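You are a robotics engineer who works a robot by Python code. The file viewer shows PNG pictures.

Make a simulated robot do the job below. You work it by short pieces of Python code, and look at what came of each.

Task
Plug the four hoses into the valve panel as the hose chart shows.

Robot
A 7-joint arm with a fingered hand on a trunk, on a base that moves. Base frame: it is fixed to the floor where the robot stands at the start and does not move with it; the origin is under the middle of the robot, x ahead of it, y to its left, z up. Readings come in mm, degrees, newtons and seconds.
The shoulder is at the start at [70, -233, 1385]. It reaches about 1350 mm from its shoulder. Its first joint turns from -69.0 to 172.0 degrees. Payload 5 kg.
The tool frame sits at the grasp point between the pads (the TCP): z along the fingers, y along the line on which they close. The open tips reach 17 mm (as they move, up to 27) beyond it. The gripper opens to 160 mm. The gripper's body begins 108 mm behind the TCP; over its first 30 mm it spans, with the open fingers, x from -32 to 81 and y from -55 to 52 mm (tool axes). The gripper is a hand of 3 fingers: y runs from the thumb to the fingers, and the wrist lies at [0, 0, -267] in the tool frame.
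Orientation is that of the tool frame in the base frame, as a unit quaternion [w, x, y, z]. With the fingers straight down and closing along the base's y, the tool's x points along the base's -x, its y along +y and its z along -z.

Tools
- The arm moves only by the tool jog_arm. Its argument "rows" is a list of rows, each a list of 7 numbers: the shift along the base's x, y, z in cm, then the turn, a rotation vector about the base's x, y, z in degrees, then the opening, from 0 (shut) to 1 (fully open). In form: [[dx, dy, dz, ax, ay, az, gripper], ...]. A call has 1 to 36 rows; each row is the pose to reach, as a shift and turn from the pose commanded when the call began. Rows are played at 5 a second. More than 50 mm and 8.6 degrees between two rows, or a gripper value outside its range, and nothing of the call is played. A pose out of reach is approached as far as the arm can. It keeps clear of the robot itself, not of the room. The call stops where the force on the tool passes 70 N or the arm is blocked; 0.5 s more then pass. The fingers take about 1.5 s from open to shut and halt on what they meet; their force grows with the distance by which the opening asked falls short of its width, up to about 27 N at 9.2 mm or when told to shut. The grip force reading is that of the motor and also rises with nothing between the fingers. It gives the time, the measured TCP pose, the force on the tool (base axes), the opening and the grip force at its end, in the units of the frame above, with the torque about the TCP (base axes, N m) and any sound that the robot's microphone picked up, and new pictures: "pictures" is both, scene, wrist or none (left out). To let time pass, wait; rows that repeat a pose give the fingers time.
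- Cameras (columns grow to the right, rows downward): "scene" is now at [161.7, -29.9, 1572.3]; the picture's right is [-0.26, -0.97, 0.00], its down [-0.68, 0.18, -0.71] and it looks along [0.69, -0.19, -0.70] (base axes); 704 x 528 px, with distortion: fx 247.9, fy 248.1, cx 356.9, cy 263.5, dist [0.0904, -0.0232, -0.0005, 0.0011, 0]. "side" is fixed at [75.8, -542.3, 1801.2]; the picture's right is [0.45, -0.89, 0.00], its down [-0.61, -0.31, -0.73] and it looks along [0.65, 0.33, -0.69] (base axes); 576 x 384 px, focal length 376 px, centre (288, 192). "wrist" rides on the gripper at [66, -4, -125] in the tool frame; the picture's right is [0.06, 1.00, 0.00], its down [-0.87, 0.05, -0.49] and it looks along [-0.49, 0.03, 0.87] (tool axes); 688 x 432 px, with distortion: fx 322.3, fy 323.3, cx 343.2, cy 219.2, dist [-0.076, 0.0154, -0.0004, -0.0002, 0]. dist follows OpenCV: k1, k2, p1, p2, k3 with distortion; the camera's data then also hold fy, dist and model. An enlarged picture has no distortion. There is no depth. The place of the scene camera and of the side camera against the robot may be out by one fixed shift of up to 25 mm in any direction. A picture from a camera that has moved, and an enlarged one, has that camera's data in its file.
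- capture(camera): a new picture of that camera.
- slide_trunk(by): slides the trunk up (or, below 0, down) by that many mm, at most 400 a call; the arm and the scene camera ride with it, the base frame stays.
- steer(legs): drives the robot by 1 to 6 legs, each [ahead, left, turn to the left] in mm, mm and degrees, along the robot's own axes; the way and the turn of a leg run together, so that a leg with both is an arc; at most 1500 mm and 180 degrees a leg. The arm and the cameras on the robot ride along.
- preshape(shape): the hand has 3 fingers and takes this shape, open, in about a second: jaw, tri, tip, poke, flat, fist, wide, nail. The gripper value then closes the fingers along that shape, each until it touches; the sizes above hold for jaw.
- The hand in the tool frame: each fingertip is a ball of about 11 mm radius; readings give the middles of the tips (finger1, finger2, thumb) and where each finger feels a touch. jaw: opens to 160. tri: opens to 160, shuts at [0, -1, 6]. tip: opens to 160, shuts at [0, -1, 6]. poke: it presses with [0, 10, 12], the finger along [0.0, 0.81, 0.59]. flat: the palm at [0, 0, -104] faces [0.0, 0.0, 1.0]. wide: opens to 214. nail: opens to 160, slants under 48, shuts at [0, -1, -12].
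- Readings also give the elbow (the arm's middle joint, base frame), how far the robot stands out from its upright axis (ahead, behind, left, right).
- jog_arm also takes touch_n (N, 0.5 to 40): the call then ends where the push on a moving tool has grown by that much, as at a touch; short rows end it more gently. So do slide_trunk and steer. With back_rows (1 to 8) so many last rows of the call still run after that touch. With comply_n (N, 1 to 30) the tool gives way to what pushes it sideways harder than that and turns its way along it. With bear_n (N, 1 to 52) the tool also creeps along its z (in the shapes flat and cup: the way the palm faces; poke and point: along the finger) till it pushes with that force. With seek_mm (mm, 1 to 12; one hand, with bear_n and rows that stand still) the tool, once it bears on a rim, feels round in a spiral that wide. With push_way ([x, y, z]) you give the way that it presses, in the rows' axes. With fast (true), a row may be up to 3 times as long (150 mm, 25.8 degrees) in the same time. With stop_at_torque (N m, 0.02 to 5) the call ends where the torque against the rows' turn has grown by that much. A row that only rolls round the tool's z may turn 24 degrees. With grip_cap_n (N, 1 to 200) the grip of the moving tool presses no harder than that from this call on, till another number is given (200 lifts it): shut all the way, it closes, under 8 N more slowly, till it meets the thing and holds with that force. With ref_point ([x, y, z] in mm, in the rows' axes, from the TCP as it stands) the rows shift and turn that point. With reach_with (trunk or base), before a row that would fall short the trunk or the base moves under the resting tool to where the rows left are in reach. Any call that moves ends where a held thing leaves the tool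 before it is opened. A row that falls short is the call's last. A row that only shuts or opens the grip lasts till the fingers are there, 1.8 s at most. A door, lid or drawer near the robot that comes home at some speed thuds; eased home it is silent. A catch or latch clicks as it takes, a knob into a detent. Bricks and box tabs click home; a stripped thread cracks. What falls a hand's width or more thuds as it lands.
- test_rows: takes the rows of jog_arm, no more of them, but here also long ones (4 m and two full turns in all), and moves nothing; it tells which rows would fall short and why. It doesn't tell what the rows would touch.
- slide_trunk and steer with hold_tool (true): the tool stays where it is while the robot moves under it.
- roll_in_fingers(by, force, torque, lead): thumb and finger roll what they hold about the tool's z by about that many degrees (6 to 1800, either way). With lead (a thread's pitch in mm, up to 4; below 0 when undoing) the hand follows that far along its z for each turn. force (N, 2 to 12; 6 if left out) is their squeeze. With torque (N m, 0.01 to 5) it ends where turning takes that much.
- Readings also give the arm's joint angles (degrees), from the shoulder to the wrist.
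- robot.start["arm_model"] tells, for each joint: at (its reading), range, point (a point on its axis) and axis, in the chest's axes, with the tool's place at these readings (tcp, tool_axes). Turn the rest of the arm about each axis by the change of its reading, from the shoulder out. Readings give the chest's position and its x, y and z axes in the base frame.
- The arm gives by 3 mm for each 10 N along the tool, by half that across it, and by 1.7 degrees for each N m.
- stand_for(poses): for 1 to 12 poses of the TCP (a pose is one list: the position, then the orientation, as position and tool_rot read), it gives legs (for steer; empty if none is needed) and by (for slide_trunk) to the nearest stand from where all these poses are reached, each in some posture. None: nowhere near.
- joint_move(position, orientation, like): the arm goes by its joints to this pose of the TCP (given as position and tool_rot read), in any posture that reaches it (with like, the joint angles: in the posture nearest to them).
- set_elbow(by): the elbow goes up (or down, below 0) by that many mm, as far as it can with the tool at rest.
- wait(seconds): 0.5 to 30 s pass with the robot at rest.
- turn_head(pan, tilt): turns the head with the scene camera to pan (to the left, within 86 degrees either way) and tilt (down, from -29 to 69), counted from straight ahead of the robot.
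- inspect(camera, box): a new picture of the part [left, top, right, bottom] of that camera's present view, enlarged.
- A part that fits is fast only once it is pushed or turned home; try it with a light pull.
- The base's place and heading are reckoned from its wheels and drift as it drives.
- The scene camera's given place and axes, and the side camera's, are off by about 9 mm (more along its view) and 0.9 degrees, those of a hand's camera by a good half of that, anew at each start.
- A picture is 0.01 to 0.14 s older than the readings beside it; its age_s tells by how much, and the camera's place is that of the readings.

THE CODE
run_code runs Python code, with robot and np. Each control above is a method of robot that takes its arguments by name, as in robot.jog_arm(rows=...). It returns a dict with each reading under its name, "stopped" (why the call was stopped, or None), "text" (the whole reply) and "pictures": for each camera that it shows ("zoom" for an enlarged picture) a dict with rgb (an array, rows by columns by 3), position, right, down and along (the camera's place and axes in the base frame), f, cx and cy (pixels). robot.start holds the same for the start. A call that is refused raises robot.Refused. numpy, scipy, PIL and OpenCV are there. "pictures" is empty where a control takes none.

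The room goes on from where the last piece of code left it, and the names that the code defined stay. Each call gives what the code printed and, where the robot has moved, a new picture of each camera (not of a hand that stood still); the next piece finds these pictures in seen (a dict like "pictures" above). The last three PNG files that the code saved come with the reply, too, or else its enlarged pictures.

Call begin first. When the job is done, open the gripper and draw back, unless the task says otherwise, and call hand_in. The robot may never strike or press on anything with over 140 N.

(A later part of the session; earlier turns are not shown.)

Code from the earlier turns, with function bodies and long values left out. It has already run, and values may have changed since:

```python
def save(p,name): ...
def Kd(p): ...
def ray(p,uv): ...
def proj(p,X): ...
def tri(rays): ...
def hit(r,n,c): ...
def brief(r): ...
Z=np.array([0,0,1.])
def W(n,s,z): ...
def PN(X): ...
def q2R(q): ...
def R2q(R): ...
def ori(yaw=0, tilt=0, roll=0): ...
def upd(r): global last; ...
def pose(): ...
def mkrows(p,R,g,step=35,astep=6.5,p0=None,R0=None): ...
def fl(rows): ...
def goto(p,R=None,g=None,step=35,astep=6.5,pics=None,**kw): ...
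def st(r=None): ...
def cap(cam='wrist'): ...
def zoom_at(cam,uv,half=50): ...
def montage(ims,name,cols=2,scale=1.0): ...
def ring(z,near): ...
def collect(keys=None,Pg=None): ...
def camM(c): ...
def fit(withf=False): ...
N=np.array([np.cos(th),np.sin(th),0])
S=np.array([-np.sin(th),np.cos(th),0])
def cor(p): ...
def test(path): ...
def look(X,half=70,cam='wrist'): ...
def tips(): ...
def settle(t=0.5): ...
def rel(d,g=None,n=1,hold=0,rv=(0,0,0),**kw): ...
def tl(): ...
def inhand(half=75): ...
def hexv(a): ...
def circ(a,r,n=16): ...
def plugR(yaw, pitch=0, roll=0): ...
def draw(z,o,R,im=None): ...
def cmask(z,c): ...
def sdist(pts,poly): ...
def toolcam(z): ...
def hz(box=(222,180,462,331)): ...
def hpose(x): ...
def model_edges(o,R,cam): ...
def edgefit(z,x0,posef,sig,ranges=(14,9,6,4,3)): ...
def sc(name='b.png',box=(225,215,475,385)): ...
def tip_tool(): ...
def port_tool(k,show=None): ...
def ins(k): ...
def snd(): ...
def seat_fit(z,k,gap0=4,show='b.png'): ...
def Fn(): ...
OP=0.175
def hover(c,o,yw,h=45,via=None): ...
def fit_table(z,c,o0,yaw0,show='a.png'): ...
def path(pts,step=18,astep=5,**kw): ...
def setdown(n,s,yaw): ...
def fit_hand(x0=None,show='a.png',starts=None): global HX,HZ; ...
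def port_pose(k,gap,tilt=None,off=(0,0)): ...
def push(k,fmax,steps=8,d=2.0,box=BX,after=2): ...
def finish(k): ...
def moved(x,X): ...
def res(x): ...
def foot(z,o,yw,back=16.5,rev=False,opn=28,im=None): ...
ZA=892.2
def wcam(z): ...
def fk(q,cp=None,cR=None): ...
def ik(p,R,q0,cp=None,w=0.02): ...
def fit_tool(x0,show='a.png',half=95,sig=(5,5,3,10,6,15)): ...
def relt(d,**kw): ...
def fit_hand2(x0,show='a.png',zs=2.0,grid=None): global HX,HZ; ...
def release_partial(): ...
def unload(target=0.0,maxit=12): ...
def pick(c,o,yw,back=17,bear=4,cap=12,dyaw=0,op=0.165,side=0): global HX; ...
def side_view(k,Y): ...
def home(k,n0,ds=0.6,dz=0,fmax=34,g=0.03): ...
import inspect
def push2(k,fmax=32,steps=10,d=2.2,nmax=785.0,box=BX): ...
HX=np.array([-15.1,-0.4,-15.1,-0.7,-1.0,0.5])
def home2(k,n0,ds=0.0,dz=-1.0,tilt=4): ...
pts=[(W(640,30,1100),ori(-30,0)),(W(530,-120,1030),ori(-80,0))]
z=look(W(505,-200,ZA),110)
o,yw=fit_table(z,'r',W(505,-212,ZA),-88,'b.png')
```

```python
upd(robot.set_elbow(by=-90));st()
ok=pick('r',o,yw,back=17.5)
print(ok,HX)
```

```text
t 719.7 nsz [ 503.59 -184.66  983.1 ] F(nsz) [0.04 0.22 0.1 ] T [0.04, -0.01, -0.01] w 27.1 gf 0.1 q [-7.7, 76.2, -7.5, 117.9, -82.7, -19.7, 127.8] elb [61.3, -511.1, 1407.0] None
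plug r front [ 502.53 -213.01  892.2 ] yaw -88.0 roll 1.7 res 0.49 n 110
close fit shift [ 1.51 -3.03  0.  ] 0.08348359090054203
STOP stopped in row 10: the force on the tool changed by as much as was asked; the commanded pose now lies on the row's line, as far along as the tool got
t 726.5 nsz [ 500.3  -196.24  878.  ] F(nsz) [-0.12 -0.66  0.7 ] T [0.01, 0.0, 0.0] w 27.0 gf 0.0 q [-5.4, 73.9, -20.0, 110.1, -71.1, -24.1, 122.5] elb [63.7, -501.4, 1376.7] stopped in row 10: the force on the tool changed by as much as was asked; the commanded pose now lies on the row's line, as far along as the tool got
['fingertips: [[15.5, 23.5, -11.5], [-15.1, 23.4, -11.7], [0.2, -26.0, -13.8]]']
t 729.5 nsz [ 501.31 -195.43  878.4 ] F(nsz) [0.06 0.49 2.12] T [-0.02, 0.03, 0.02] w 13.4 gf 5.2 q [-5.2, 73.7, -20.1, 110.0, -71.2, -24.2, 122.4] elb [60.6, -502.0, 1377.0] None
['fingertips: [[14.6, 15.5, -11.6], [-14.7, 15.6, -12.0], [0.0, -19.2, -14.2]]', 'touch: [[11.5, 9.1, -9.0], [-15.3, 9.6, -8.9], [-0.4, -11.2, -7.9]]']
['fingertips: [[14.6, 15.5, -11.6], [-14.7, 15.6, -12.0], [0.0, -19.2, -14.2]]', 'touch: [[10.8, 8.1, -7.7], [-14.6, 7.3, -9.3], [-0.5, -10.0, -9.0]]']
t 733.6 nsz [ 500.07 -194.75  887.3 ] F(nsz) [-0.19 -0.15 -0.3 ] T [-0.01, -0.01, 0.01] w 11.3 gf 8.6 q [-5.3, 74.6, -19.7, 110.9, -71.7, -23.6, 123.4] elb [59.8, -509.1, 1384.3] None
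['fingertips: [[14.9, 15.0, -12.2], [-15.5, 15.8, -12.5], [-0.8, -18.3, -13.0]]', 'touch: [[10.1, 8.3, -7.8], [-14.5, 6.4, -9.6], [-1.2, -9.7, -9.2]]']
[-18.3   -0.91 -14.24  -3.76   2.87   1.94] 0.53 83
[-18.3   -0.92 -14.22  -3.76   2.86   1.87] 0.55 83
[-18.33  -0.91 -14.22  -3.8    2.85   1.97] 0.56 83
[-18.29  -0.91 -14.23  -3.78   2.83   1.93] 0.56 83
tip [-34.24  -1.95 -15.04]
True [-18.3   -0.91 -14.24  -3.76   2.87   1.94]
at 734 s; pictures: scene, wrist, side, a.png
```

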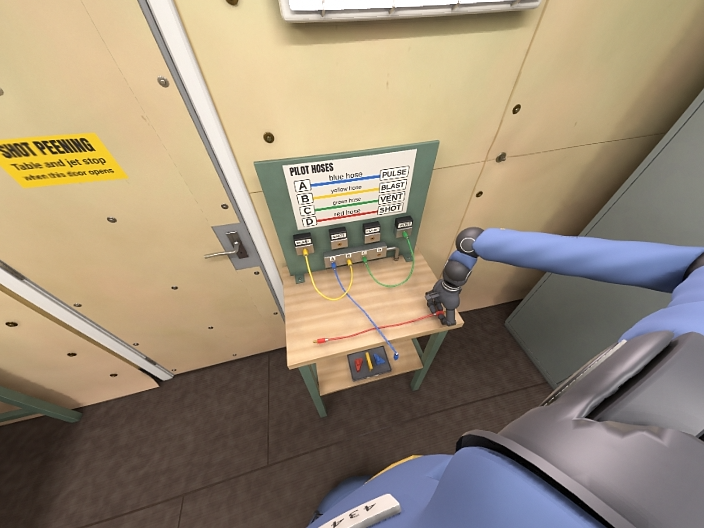

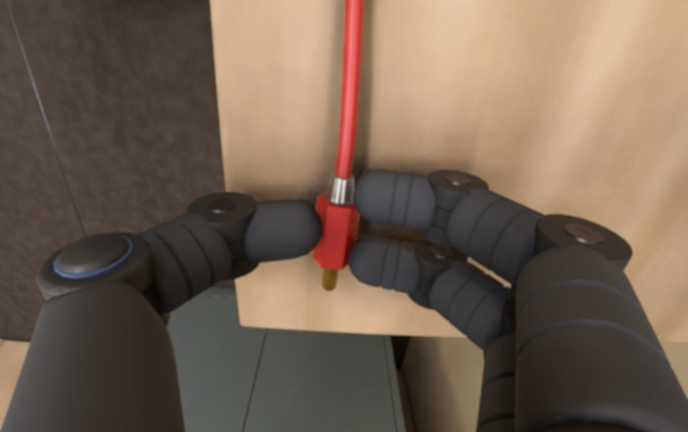

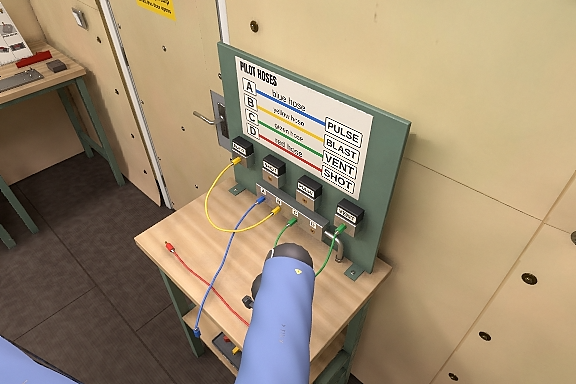

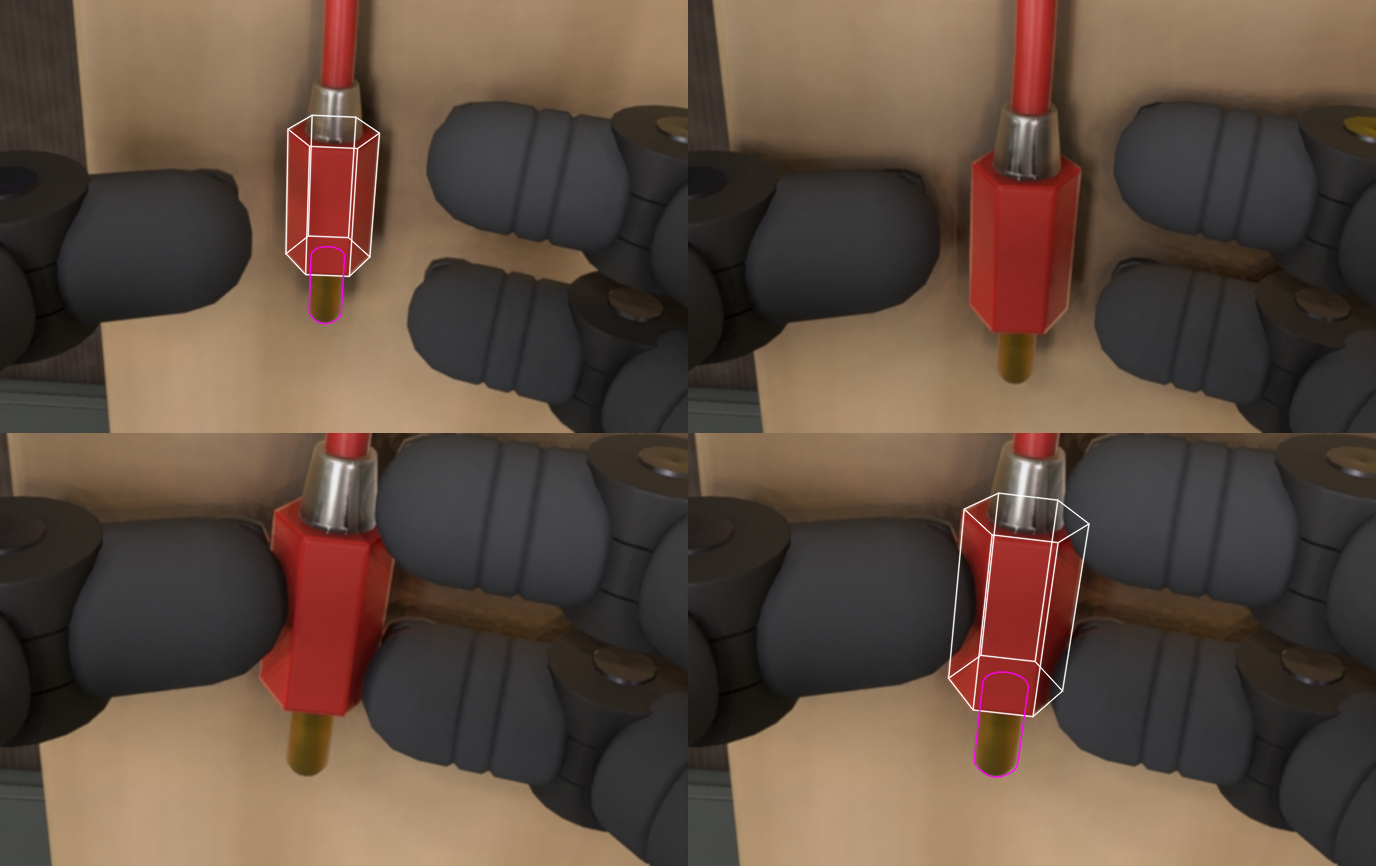

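```python
path([(W(520,-195,915),ori(-72,0))],step=10,astep=4);settle();st();tl()
fit_hand2(HX,zs=0.7,grid=[(a,0,b,0) for a in(0,1,-1) for b in(0,-3,3)])
zs_=robot.inspect(camera='scene',box=[265,215,475,375])['pictures']['zoom']
zd_=robot.inspect(camera='side',box=[130,170,400,375])['pictures']['zoom']
montage([zs_['rgb'],zd_['rgb']],'b.png')
```

```text
t 735.6 nsz [ 521.15 -196.31  914.7 ] F(nsz) [ 0.08  0.19 -0.11] T [-0.02, -0.03, -0.01] w 10.7 gf 7.9 q [1.5, 76.7, -24.3, 110.8, -73.2, -20.6, 109.0] elb [75.7, -508.9, 1403.1] None
['fingertips: [[15.4, 13.5, -11.9], [-15.5, 15.8, -12.5], [0.1, -17.9, -14.3]]', 'touch: [[10.2, 8.2, -8.8], [-15.1, 7.5, -8.9], [-0.9, -9.0, -9.3]]']
[-18.34  -1.45 -14.32  -5.86   4.77   2.02] 0.48 79
[-18.36  -1.46 -14.28  -5.87   4.87   2.02] 0.49 79
[-18.34  -1.45 -14.32  -5.83   4.83   1.98] 0.50 79
[-18.34  -1.45 -14.3   -5.84   4.94   1.97] 0.50 79
tip [-34.2   -3.08 -15.65]
at 736 s; pictures: scene, wrist, side, a.png, b.png
```

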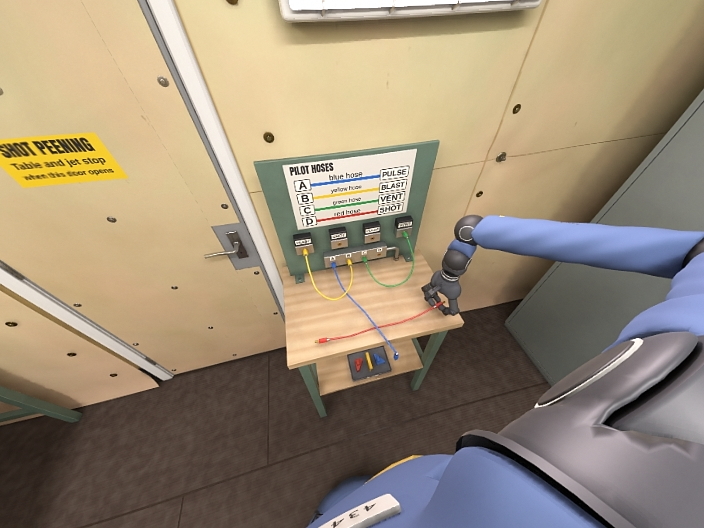

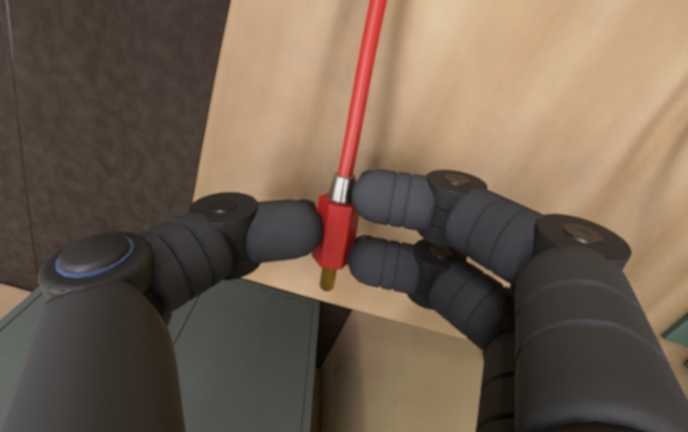

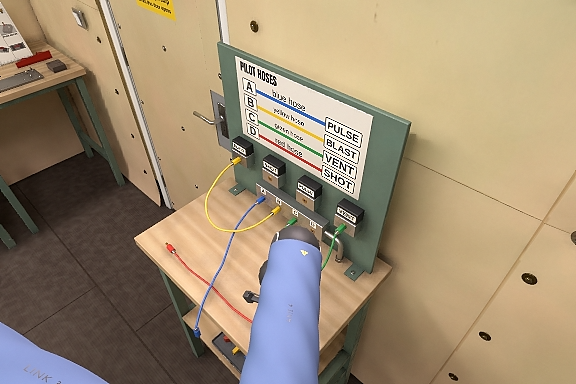

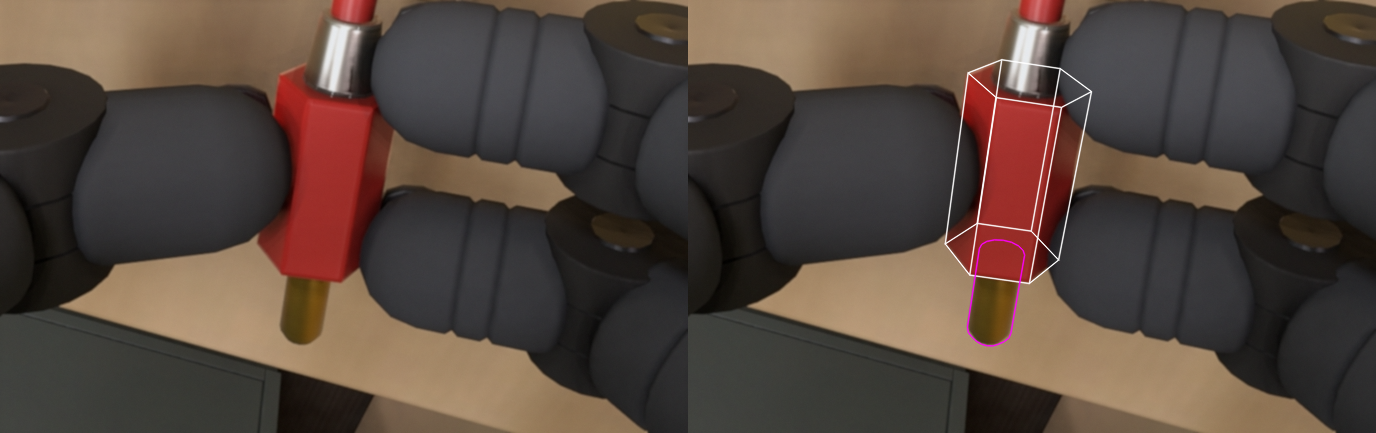

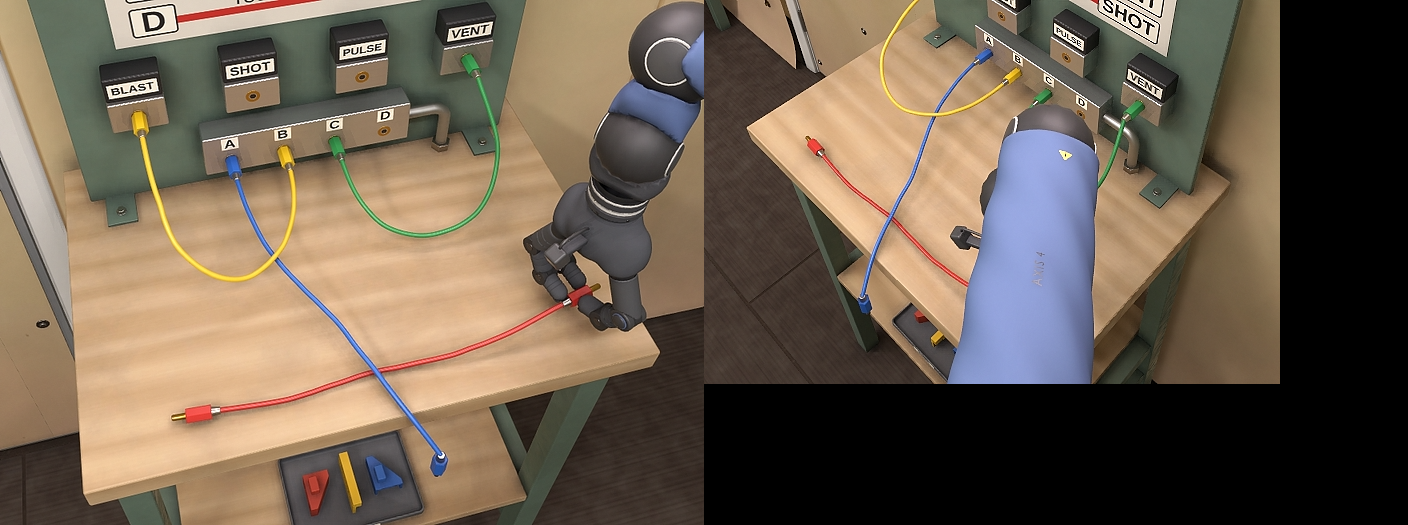

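```python
setdown(522,-196,-78)
z=look(W(525,-205,ZA),110)
o,yw=fit_table(z,'r',W(525,-213,ZA),-82,'b.png')
```

```text
t 738.8 nsz [ 520.91 -195.13  887.4 ] F(nsz) [ 0.4 -0.3 -0.4] T [0.01, -0.01, 0.02] w 10.7 gf 8.8 q [0.9, 74.5, -25.0, 108.6, -71.8, -22.6, 112.6] elb [77.2, -506.2, 1382.0] None
['fingertips: [[15.4, 13.5, -11.9], [-15.5, 15.8, -12.5], [0.1, -17.9, -14.3]]', 'touch: [[10.3, 8.0, -8.8], [-14.8, 7.3, -8.9], [-0.6, -8.7, -8.7]]']
t 742.9 nsz [ 522.27 -196.19  938.5 ] F(nsz) [-0.04  0.35  0.21] T [0.01, 0.0, -0.01] w 31.8 gf 0.0 q [1.4, 78.3, -23.3, 112.6, -73.9, -19.4, 116.4] elb [79.4, -514.0, 1421.9] None
plug r front [ 522.27 -214.95  892.2 ] yaw -83.1 roll 1.1 res 0.52 n 116
at 743 s; pictures: scene, wrist, side, b.png
```

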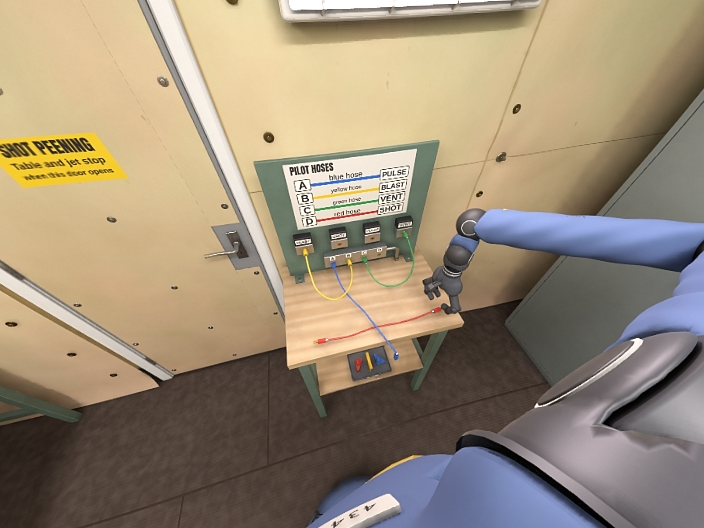

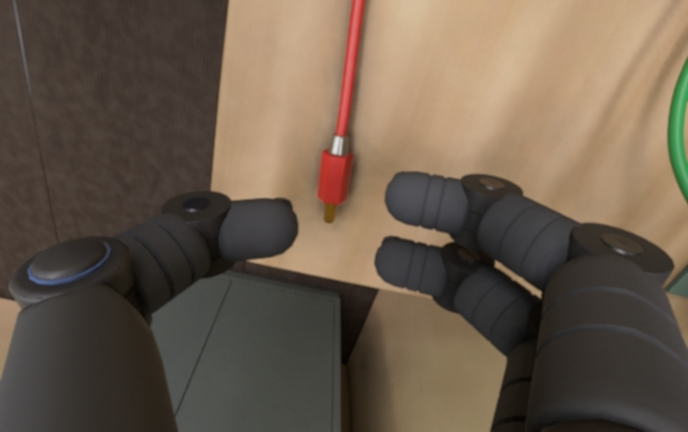

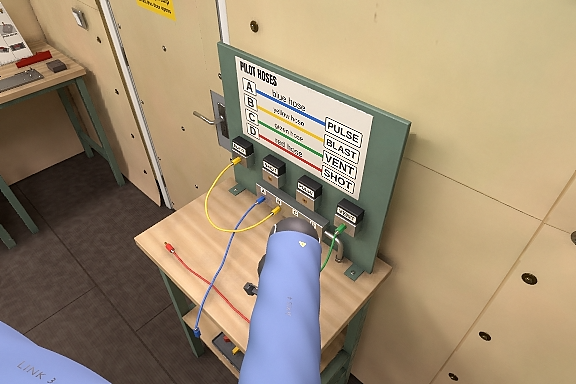

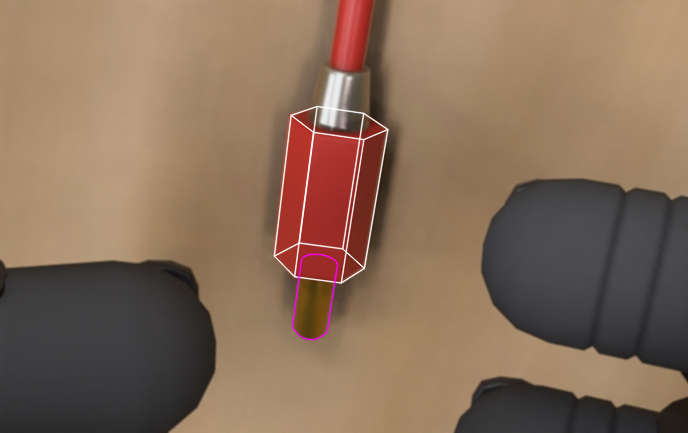

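```python
oR,ywR=o.copy(),yw
path([(W(522,-196,1060),ori(-78,0)),(W(610,-80,1130),ori(-10,0))],30,6);settle();st()
cw=cor(cap('wrist'));zs_=robot.inspect(camera='scene',box=[265,215,475,375])['pictures']['zoom']
cd=cap('side')
montage([cw['rgb'],zs_['rgb']],'a.png')
```

```text
t 747.8 nsz [ 609.66  -77.91 1129.1 ] F(nsz) [ 0.17 -0.3   0.16] T [0.01, 0.0, 0.01] w 31.9 gf 0.1 q [84.9, 75.0, -90.7, 116.9, -85.3, -4.3, 68.0] elb [219.9, -498.1, 1529.7] None
at 748 s; pictures: scene, wrist, side, a.png
```

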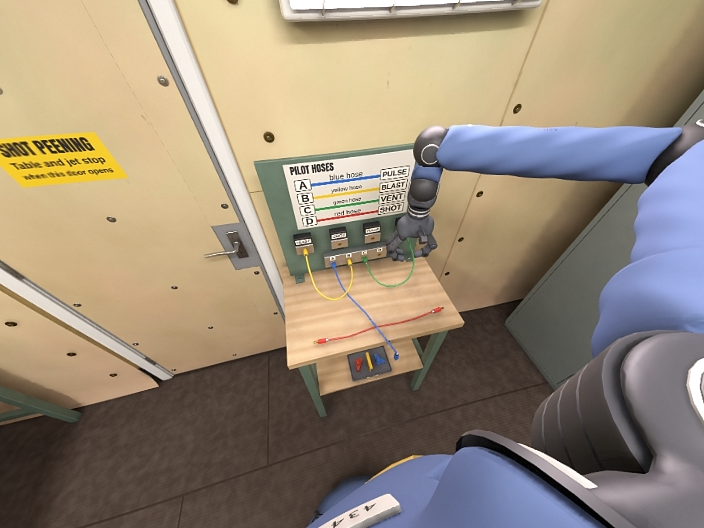

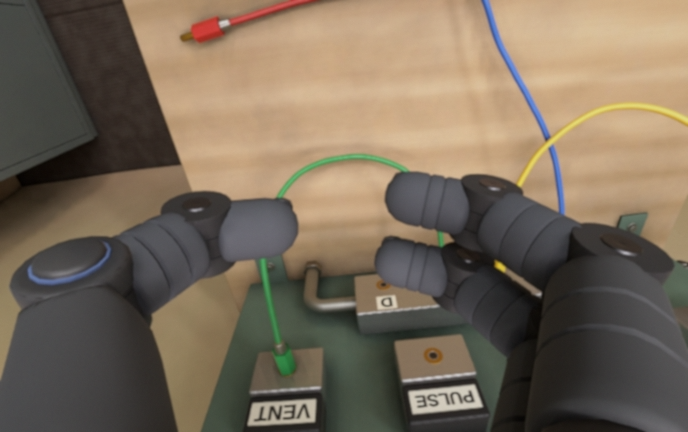

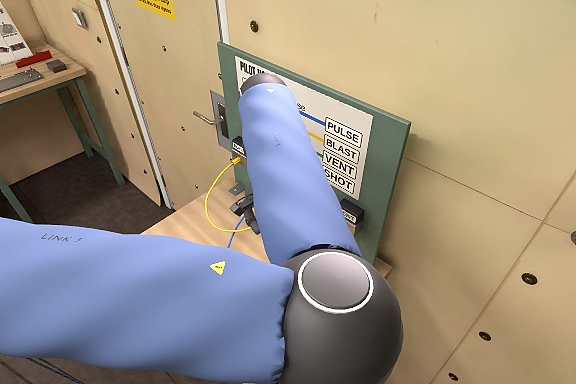

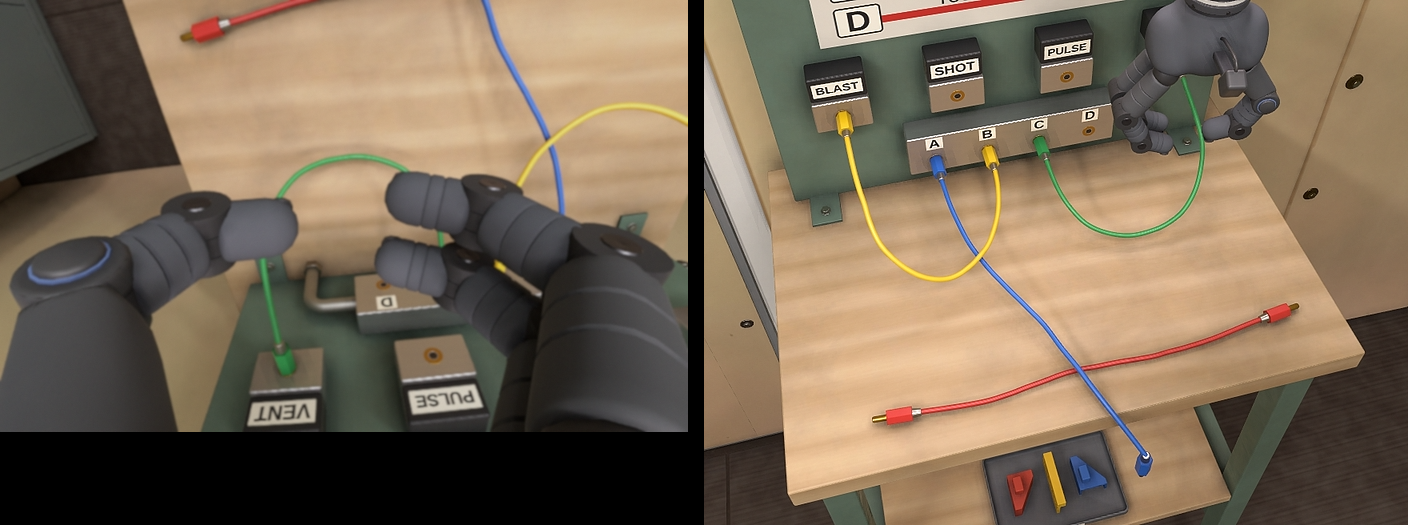

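```python
v1=cw
rel((70,0,0),n=4);settle();v2=cor(cap('wrist'))
rel((-40,70,0),n=4);settle();v3=cor(cap('wrist'))
from scipy import ndimage as ndi
def hmask(z,c):
    im=z['rgb'].astype(float);R_,G_,B_=im[...,0],im[...,1],im[...,2]
    if c=='g': return (G_>R_+35)&(G_>B_+25)
    if c=='b': return (B_>R_+50)&(B_>G_+25)&(R_<110)
    if c=='y': return (R_>150)&(G_>0.7*R_)&(B_<0.45*R_)
    if c=='r': return (R_>110)&(G_<0.45*R_)&(B_<0.45*R_)
def vox(views,c,nr,sr,zr_,stp=3,tol=1.0):
    g=np.stack(np.meshgrid(np.arange(*nr,stp),np.arange(*sr,stp),np.arange(*zr_,stp),indexing='ij'),-1).reshape(-1,3).astype(float)
    P=g[:,0:1]*N+g[:,1:2]*S+g[:,2:3]*Z;ok=np.ones(len(P),bool)
    for v,t in views:
        dt=ndi.distance_transform_edt(~hmask(v,c));idx=np.where(ok)[0]
        uv=np.round(proj(v,P[idx])).astype(int);h,w=dt.shape
        ins_=(uv[:,0]>=0)&(uv[:,0]<w)&(uv[:,1]>=0)&(uv[:,1]<h)
        good=np.zeros(len(idx),bool);good[ins_]=dt[uv[ins_,1],uv[ins_,0]]<=t
        ok[idx]=good
    return g[ok]
g=vox([(v1,1),(v2,1),(v3,1)],'g',(560,800),(-200,60),(890,1080))
print(len(g))
for s0 in range(-170,40,15):
    m=(g[:,1]>=s0)&(g[:,1]<s0+15)
    if m.any(): print(s0,np.median(g[m],0),g[m].min(0),g[m].max(0),m.sum())
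montage([v2['rgb'],v3['rgb']],'a.png')
```

```text
1648
-170 [ 779. -161. 1043.] [ 689. -170.  926.] [ 797. -158. 1070.] 138
-155 [ 773. -149. 1061.] [ 674. -155.  905.] [ 797. -143. 1079.] 411
-140 [ 674. -134.  929.] [ 665. -140.  890.] [ 791. -128. 1079.] 162
-125 [ 668. -119.  917.] [ 659. -125.  890.] [ 674. -113.  953.] 132
-110 [ 665.  -104.   912.5] [ 659. -110.  890.] [668. -98. 944.] 118
-95 [662. -89. 908.] [656. -95. 890.] [668. -83. 941.] 115
-80 [662. -74. 908.] [656. -80. 890.] [668. -68. 938.] 111
-65 [665. -59. 908.] [659. -65. 890.] [671. -53. 935.] 116
-50 [668. -44. 911.] [659. -50. 890.] [674. -38. 941.] 115
-35 [674.  -29.  912.5] [665. -35. 890.] [680. -23. 941.] 116
-20 [680. -17. 914.] [674. -20. 890.] [692.  -8. 944.] 90
10 [746.  19. 959.] [737.  16. 938.] [755.  22. 971.] 22
at 751 s; pictures: scene, wrist, side, a.png
```

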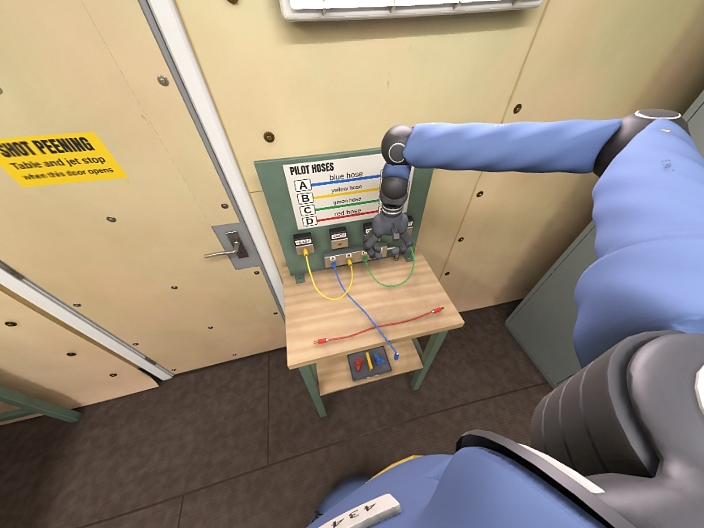

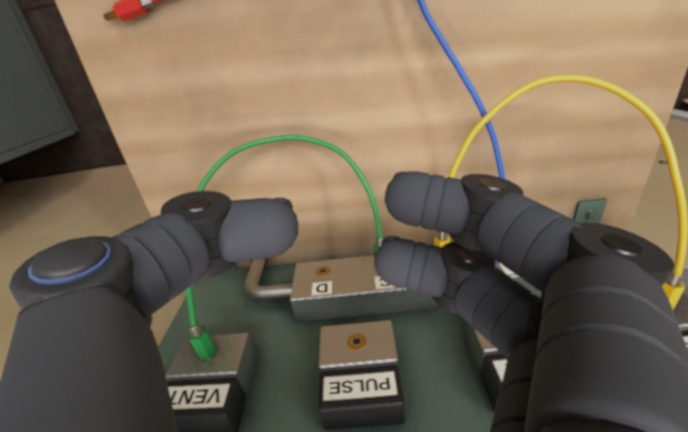

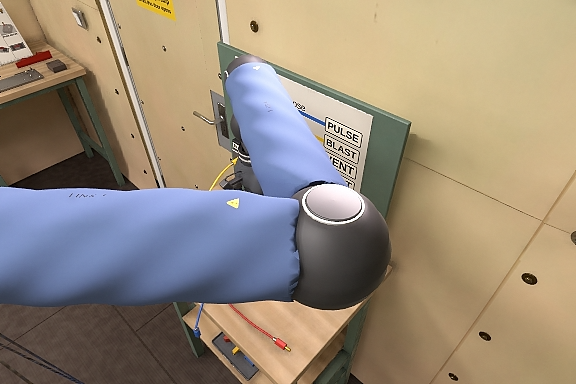

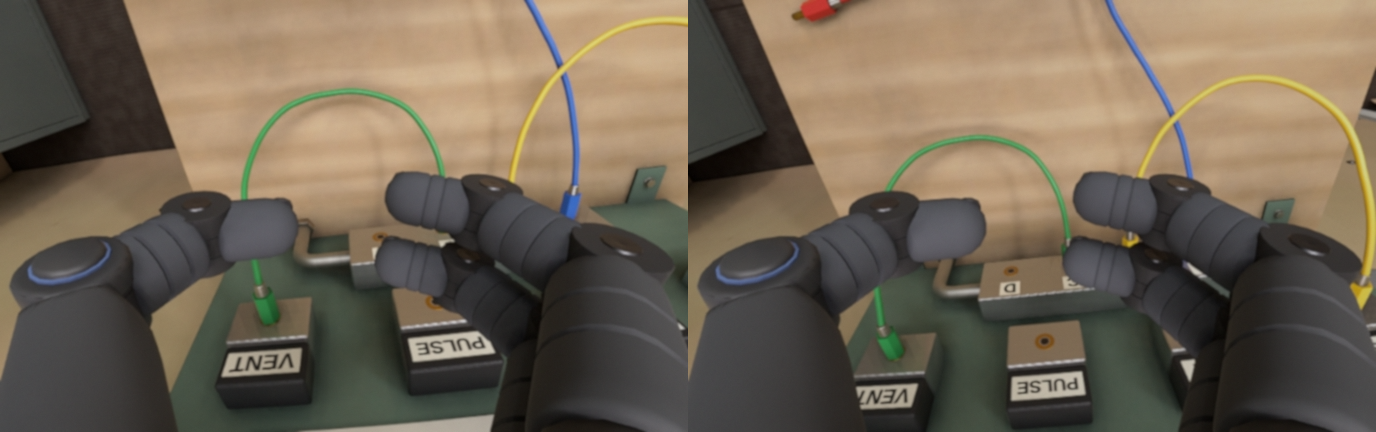

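```python
path([(W(560,-100,1060),ori(-55,0))],30,6);st()
upd(robot.set_elbow(by=-130));st()
goto(W(524,-195,960),ori(ywR,0),g=OP,step=20);settle();st()
z=look(oR+plugR(ywR).apply([-10,0,0]),100)
o,yw=fit_table(z,'r',oR,ywR,'b.png')
ok=pick('r',o,yw,back=15.8)
print(ok,HX)
```

```text
t 753.4 nsz [ 560.49 -100.06 1058.1 ] F(nsz) [ 0.   0.  -0.6] T [0.0, -0.01, -0.01] w 31.9 gf 0.0 q [78.1, 78.4, -93.0, 119.9, -78.4, -9.7, 111.7] elb [183.9, -505.6, 1513.2] None
t 755.0 nsz [ 561.74  -99.69 1058.7 ] F(nsz) [-1.19 -0.56  0.  ] T [-0.02, -0.04, 0.0] w 31.9 gf 0.0 q [60.1, 78.0, -71.8, 119.6, -83.4, -11.0, 111.0] elb [177.7, -506.4, 1479.7] None
t 757.5 nsz [ 523.25 -194.55  958.7 ] F(nsz) [-0.12  0.08  0.07] T [0.01, 0.02, 0.01] w 27.9 gf 0.1 q [49.0, 85.3, -76.2, 115.0, -66.4, -14.3, 125.6] elb [108.0, -520.9, 1498.2] None
plug r front [ 524.53 -213.83  892.2 ] yaw -83.0 roll 1.3 res 0.46 n 116
plug r front [ 523.12 -213.95  892.2 ] yaw -82.8 roll 2.0 res 0.64 n 113
close fit shift [-1.41 -0.12  0.  ] 0.18107640215420417
STOP stopped in row 10: the force on the tool changed by as much as was asked; the commanded pose now lies on the row's line, as far along as the tool got
t 763.3 nsz [ 522.3  -199.52  879.4 ] F(nsz) [-0.15 -0.56  1.8 ] T [-0.01, -0.01, 0.02] w 26.2 gf 0.0 q [43.6, 81.5, -78.5, 109.1, -58.6, -17.0, 121.4] elb [129.4, -515.6, 1462.5] stopped in row 10: the force on the tool changed by as much as was asked; the commanded pose now lies on the row's line, as far along as the tool got
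['fingertips: [[14.9, 23.8, -11.0], [-15.4, 23.6, -12.7], [-0.5, -24.6, -12.4]]', 'touch: [[15.3, 17.3, -1.5], [-15.0, 17.4, -1.0], -]']
t 765.8 nsz [ 520.32 -199.16  878.8 ] F(nsz) [0.6 0.5 2.7] T [0.0, -0.01, -0.02] w 13.0 gf 5.5 q [43.5, 81.6, -78.6, 109.1, -58.4, -17.0, 121.3] elb [127.9, -517.2, 1463.7] None
['fingertips: [[14.9, 15.7, -12.4], [-15.3, 16.1, -11.9], [0.3, -19.6, -14.9]]', 'touch: [[14.0, 8.8, -7.5], [-15.7, 10.0, -6.9], [-0.2, -10.9, -8.8]]']
['fingertips: [[14.9, 15.7, -12.4], [-15.3, 16.1, -11.9], [0.5, -19.8, -13.1]]', 'touch: [[14.3, 7.7, -8.7], [-13.4, 6.5, -8.8], [-0.2, -10.1, -8.7]]']
t 770.2 nsz [ 519.84 -200.02  888.2 ] F(nsz) [-0.21  0.07 -0.17] T [0.0, -0.02, -0.03] w 11.1 gf 11.9 q [43.8, 82.1, -78.1, 109.9, -59.4, -16.8, 121.8] elb [124.4, -515.7, 1466.9] None
['fingertips: [[15.4, 15.3, -12.4], [-15.7, 14.5, -11.7], [-0.6, -20.2, -12.6]]', 'touch: [[14.1, 6.7, -8.7], [-14.0, 6.8, -9.4], [0.1, -10.7, -8.7]]']
[-15.19  -0.83 -14.38  -1.35   0.47   2.41] 0.58 78
[-15.34  -0.83 -14.19  -1.48   0.49   2.38] 0.61 79
[-15.55  -1.   -14.    -0.52   1.13   0.27] 0.58 77
[-15.24  -0.82 -14.33  -1.33   0.53   2.39] 0.61 79
tip [-31.18  -1.21 -14.51]
True [-15.19  -0.83 -14.38  -1.35   0.47   2.41]
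at 770 s; pictures: scene, wrist, side, b.png, a.png
```

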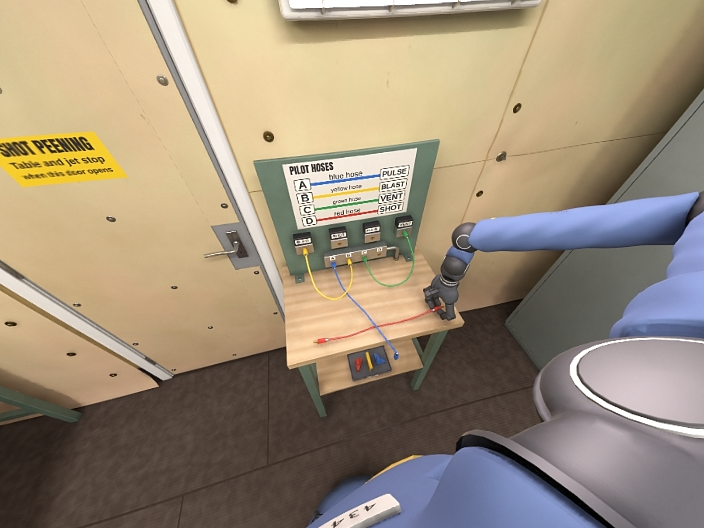

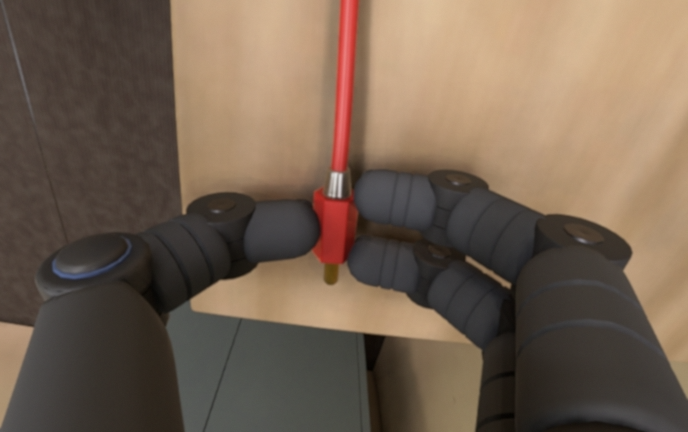

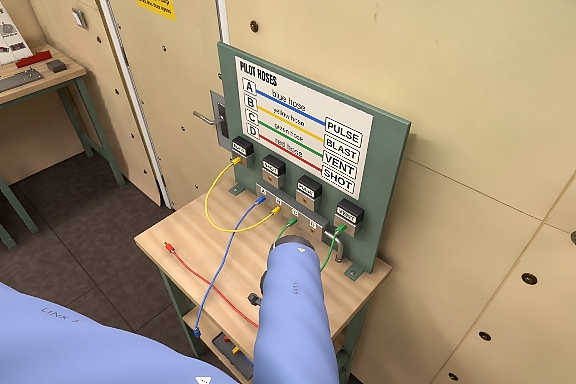

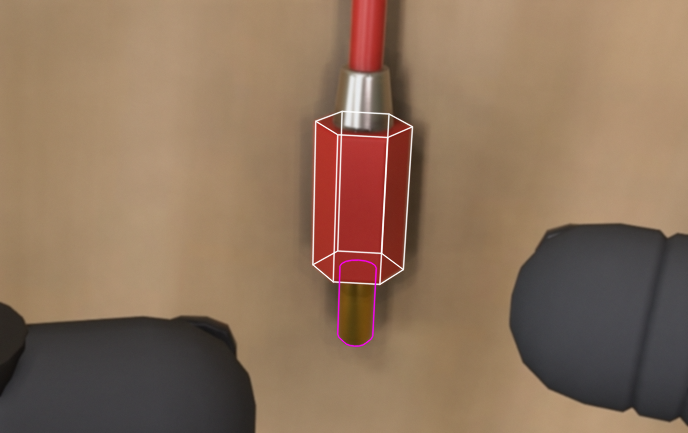

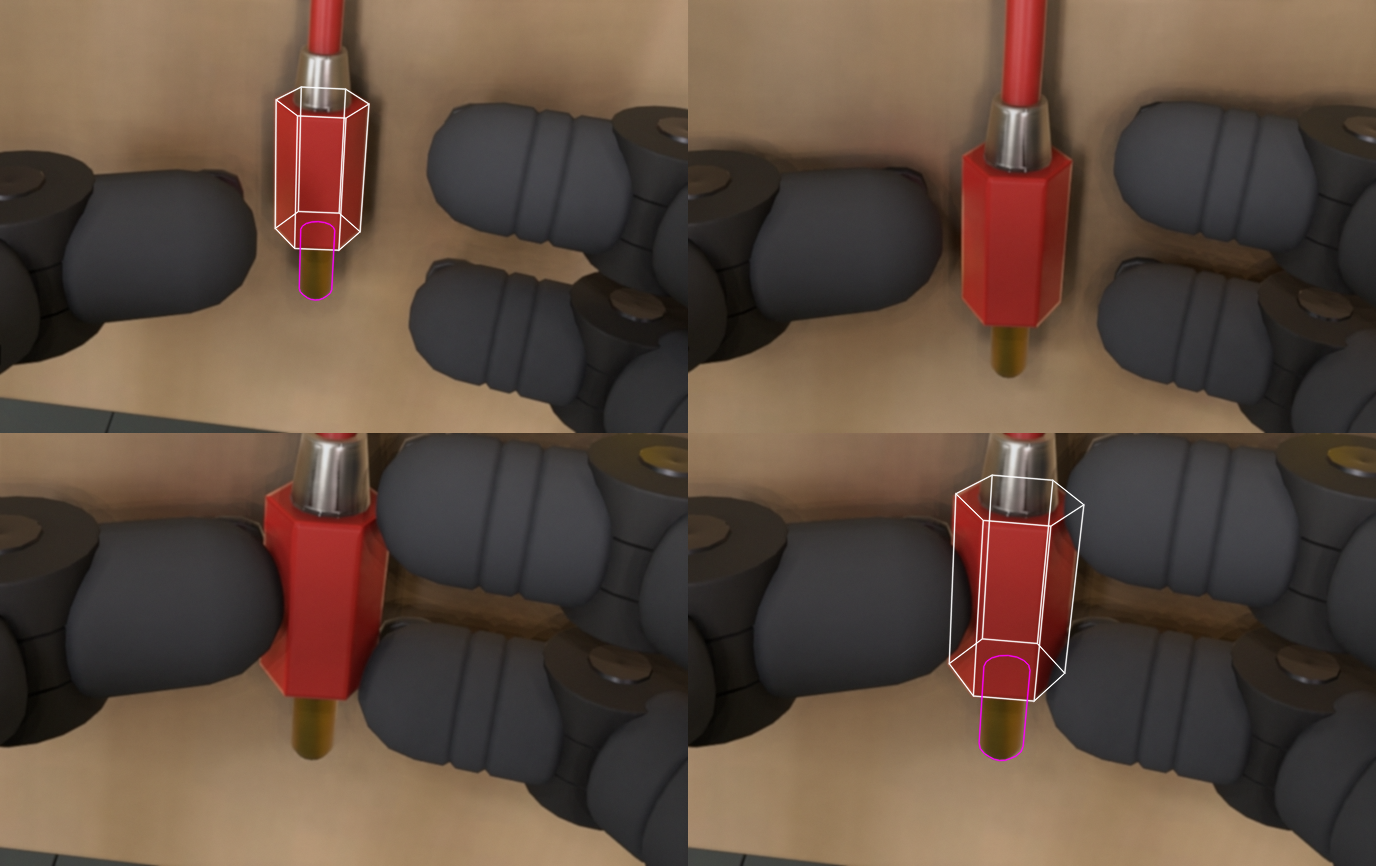

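```python
path([(W(565,-185,918),ori(-70,5)),(W(622,-155,957),ori(-54,12))],step=12,astep=3);settle();st();tl()
fit_hand2(HX,zs=0.7,grid=[(a,0,b,0) for a in(0,1,-1) for b in(0,-3,3)])
zs_=sc('b.png',(265,215,475,375))
```

```text
t 773.5 nsz [ 622.28 -155.17  957.3 ] F(nsz) [-0.08 -0.19  0.02] T [-0.01, 0.01, 0.02] w 11.1 gf 12.1 q [52.9, 73.6, -74.2, 109.0, -76.6, -27.6, 103.2] elb [200.5, -495.5, 1438.5] None
['fingertips: [[15.4, 15.3, -12.4], [-15.7, 14.5, -11.7], [-0.2, -18.8, -14.7]]', 'touch: [[14.0, 7.2, -9.1], [-14.1, 7.1, -8.8], [-0.3, -10.3, -9.3]]']
[-16.01  -0.97 -13.42  -1.41   1.76   3.83] 0.49 82
[-16.13  -0.97 -13.3   -1.49   1.66   4.04] 0.49 82
[-16.09  -0.97 -13.35  -1.48   1.6    4.04] 0.49 82
[-16.05  -0.97 -13.4   -1.44   1.78   3.97] 0.49 82
tip [-32.    -1.36 -13.91]
at 774 s; pictures: scene, wrist, side, a.png, b.png
```

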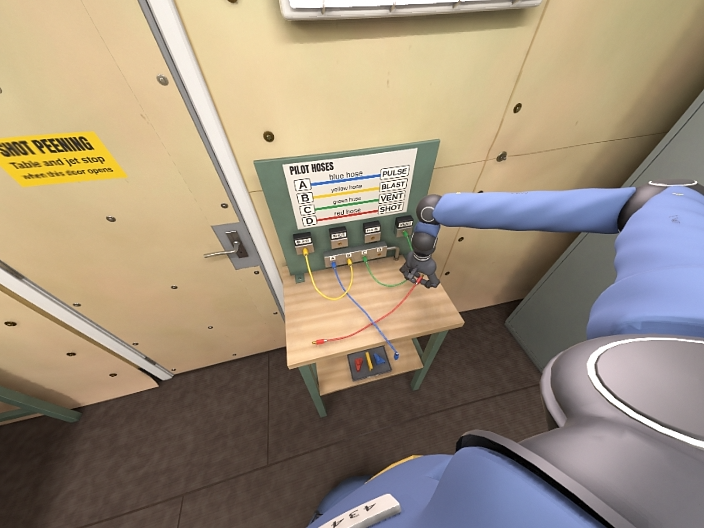

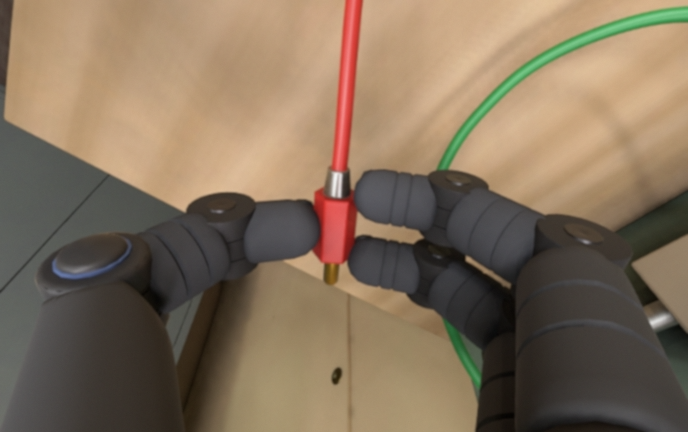

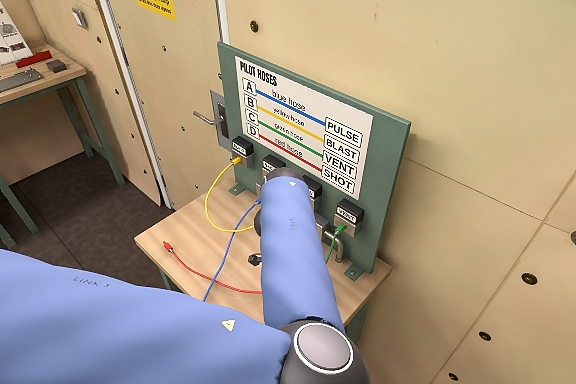

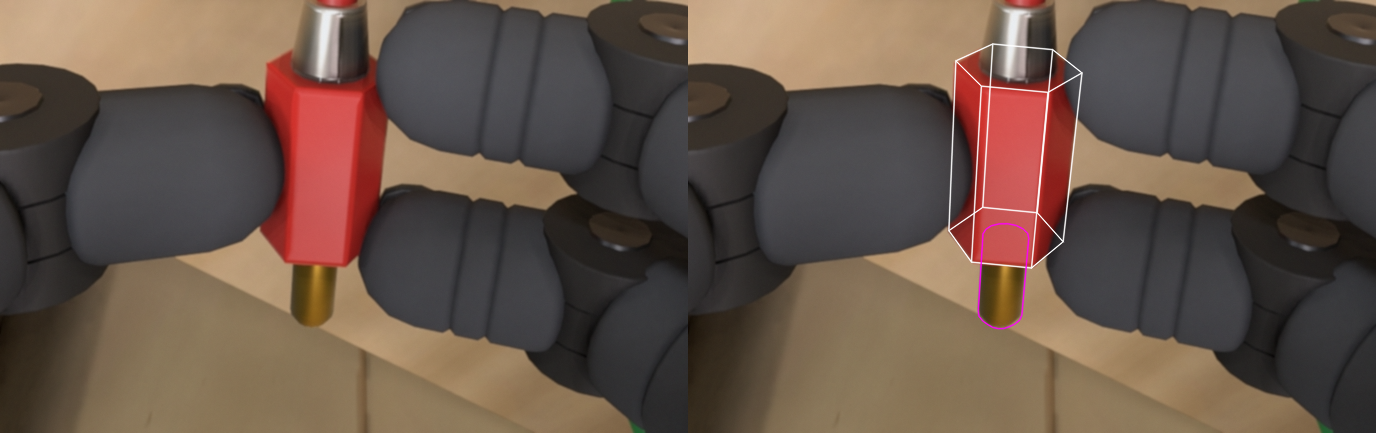

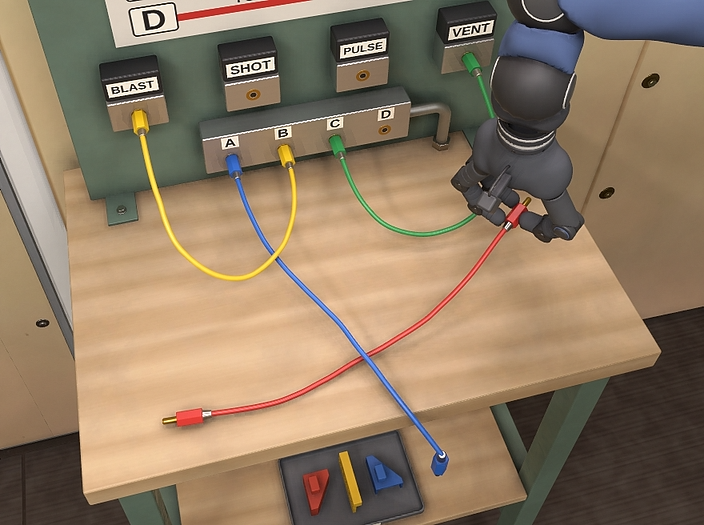

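```python
path([(W(650,-130,975),ori(-42,14)),(W(690,-102,978),ori(-24,13)),(W(728,-72,958),ori(-8,8))],step=12,astep=3);settle();st();tl()
fit_hand2(HX,zs=0.7,grid=[(a,0,b,0) for a in(0,1,-1) for b in(0,-3,3)])
zs_=sc('b.png',(265,215,475,375))
```

```text
t 778.2 nsz [729.   -70.31 956.3 ] F(nsz) [-0.05 -0.03  0.01] T [0.0, 0.02, 0.0] w 9.8 gf 12.3 q [58.3, 65.1, -74.4, 97.4, -72.9, -21.4, 51.6] elb [273.2, -459.3, 1411.6] None
['fingertips: [[14.8, 13.6, -12.3], [-14.5, 14.0, -12.4], [0.0, -17.4, -14.2]]', 'touch: [[12.7, 5.7, -4.1], [-13.6, 4.9, -6.9], [-1.9, -8.9, -6.4]]']
[-15.54  -1.11 -10.84  -0.54   0.11  -0.92] 0.45 64
[-15.67  -1.12 -10.68  -0.54   0.27  -0.97] 0.47 65
[-15.74  -1.11 -10.59  -0.56   0.35  -0.96] 0.46 64
[-15.35  -1.13 -11.06  -0.57  -0.06  -0.7 ] 0.47 64
tip [-31.54  -1.26 -10.87]
at 778 s; pictures: scene, wrist, side, a.png, b.png
```

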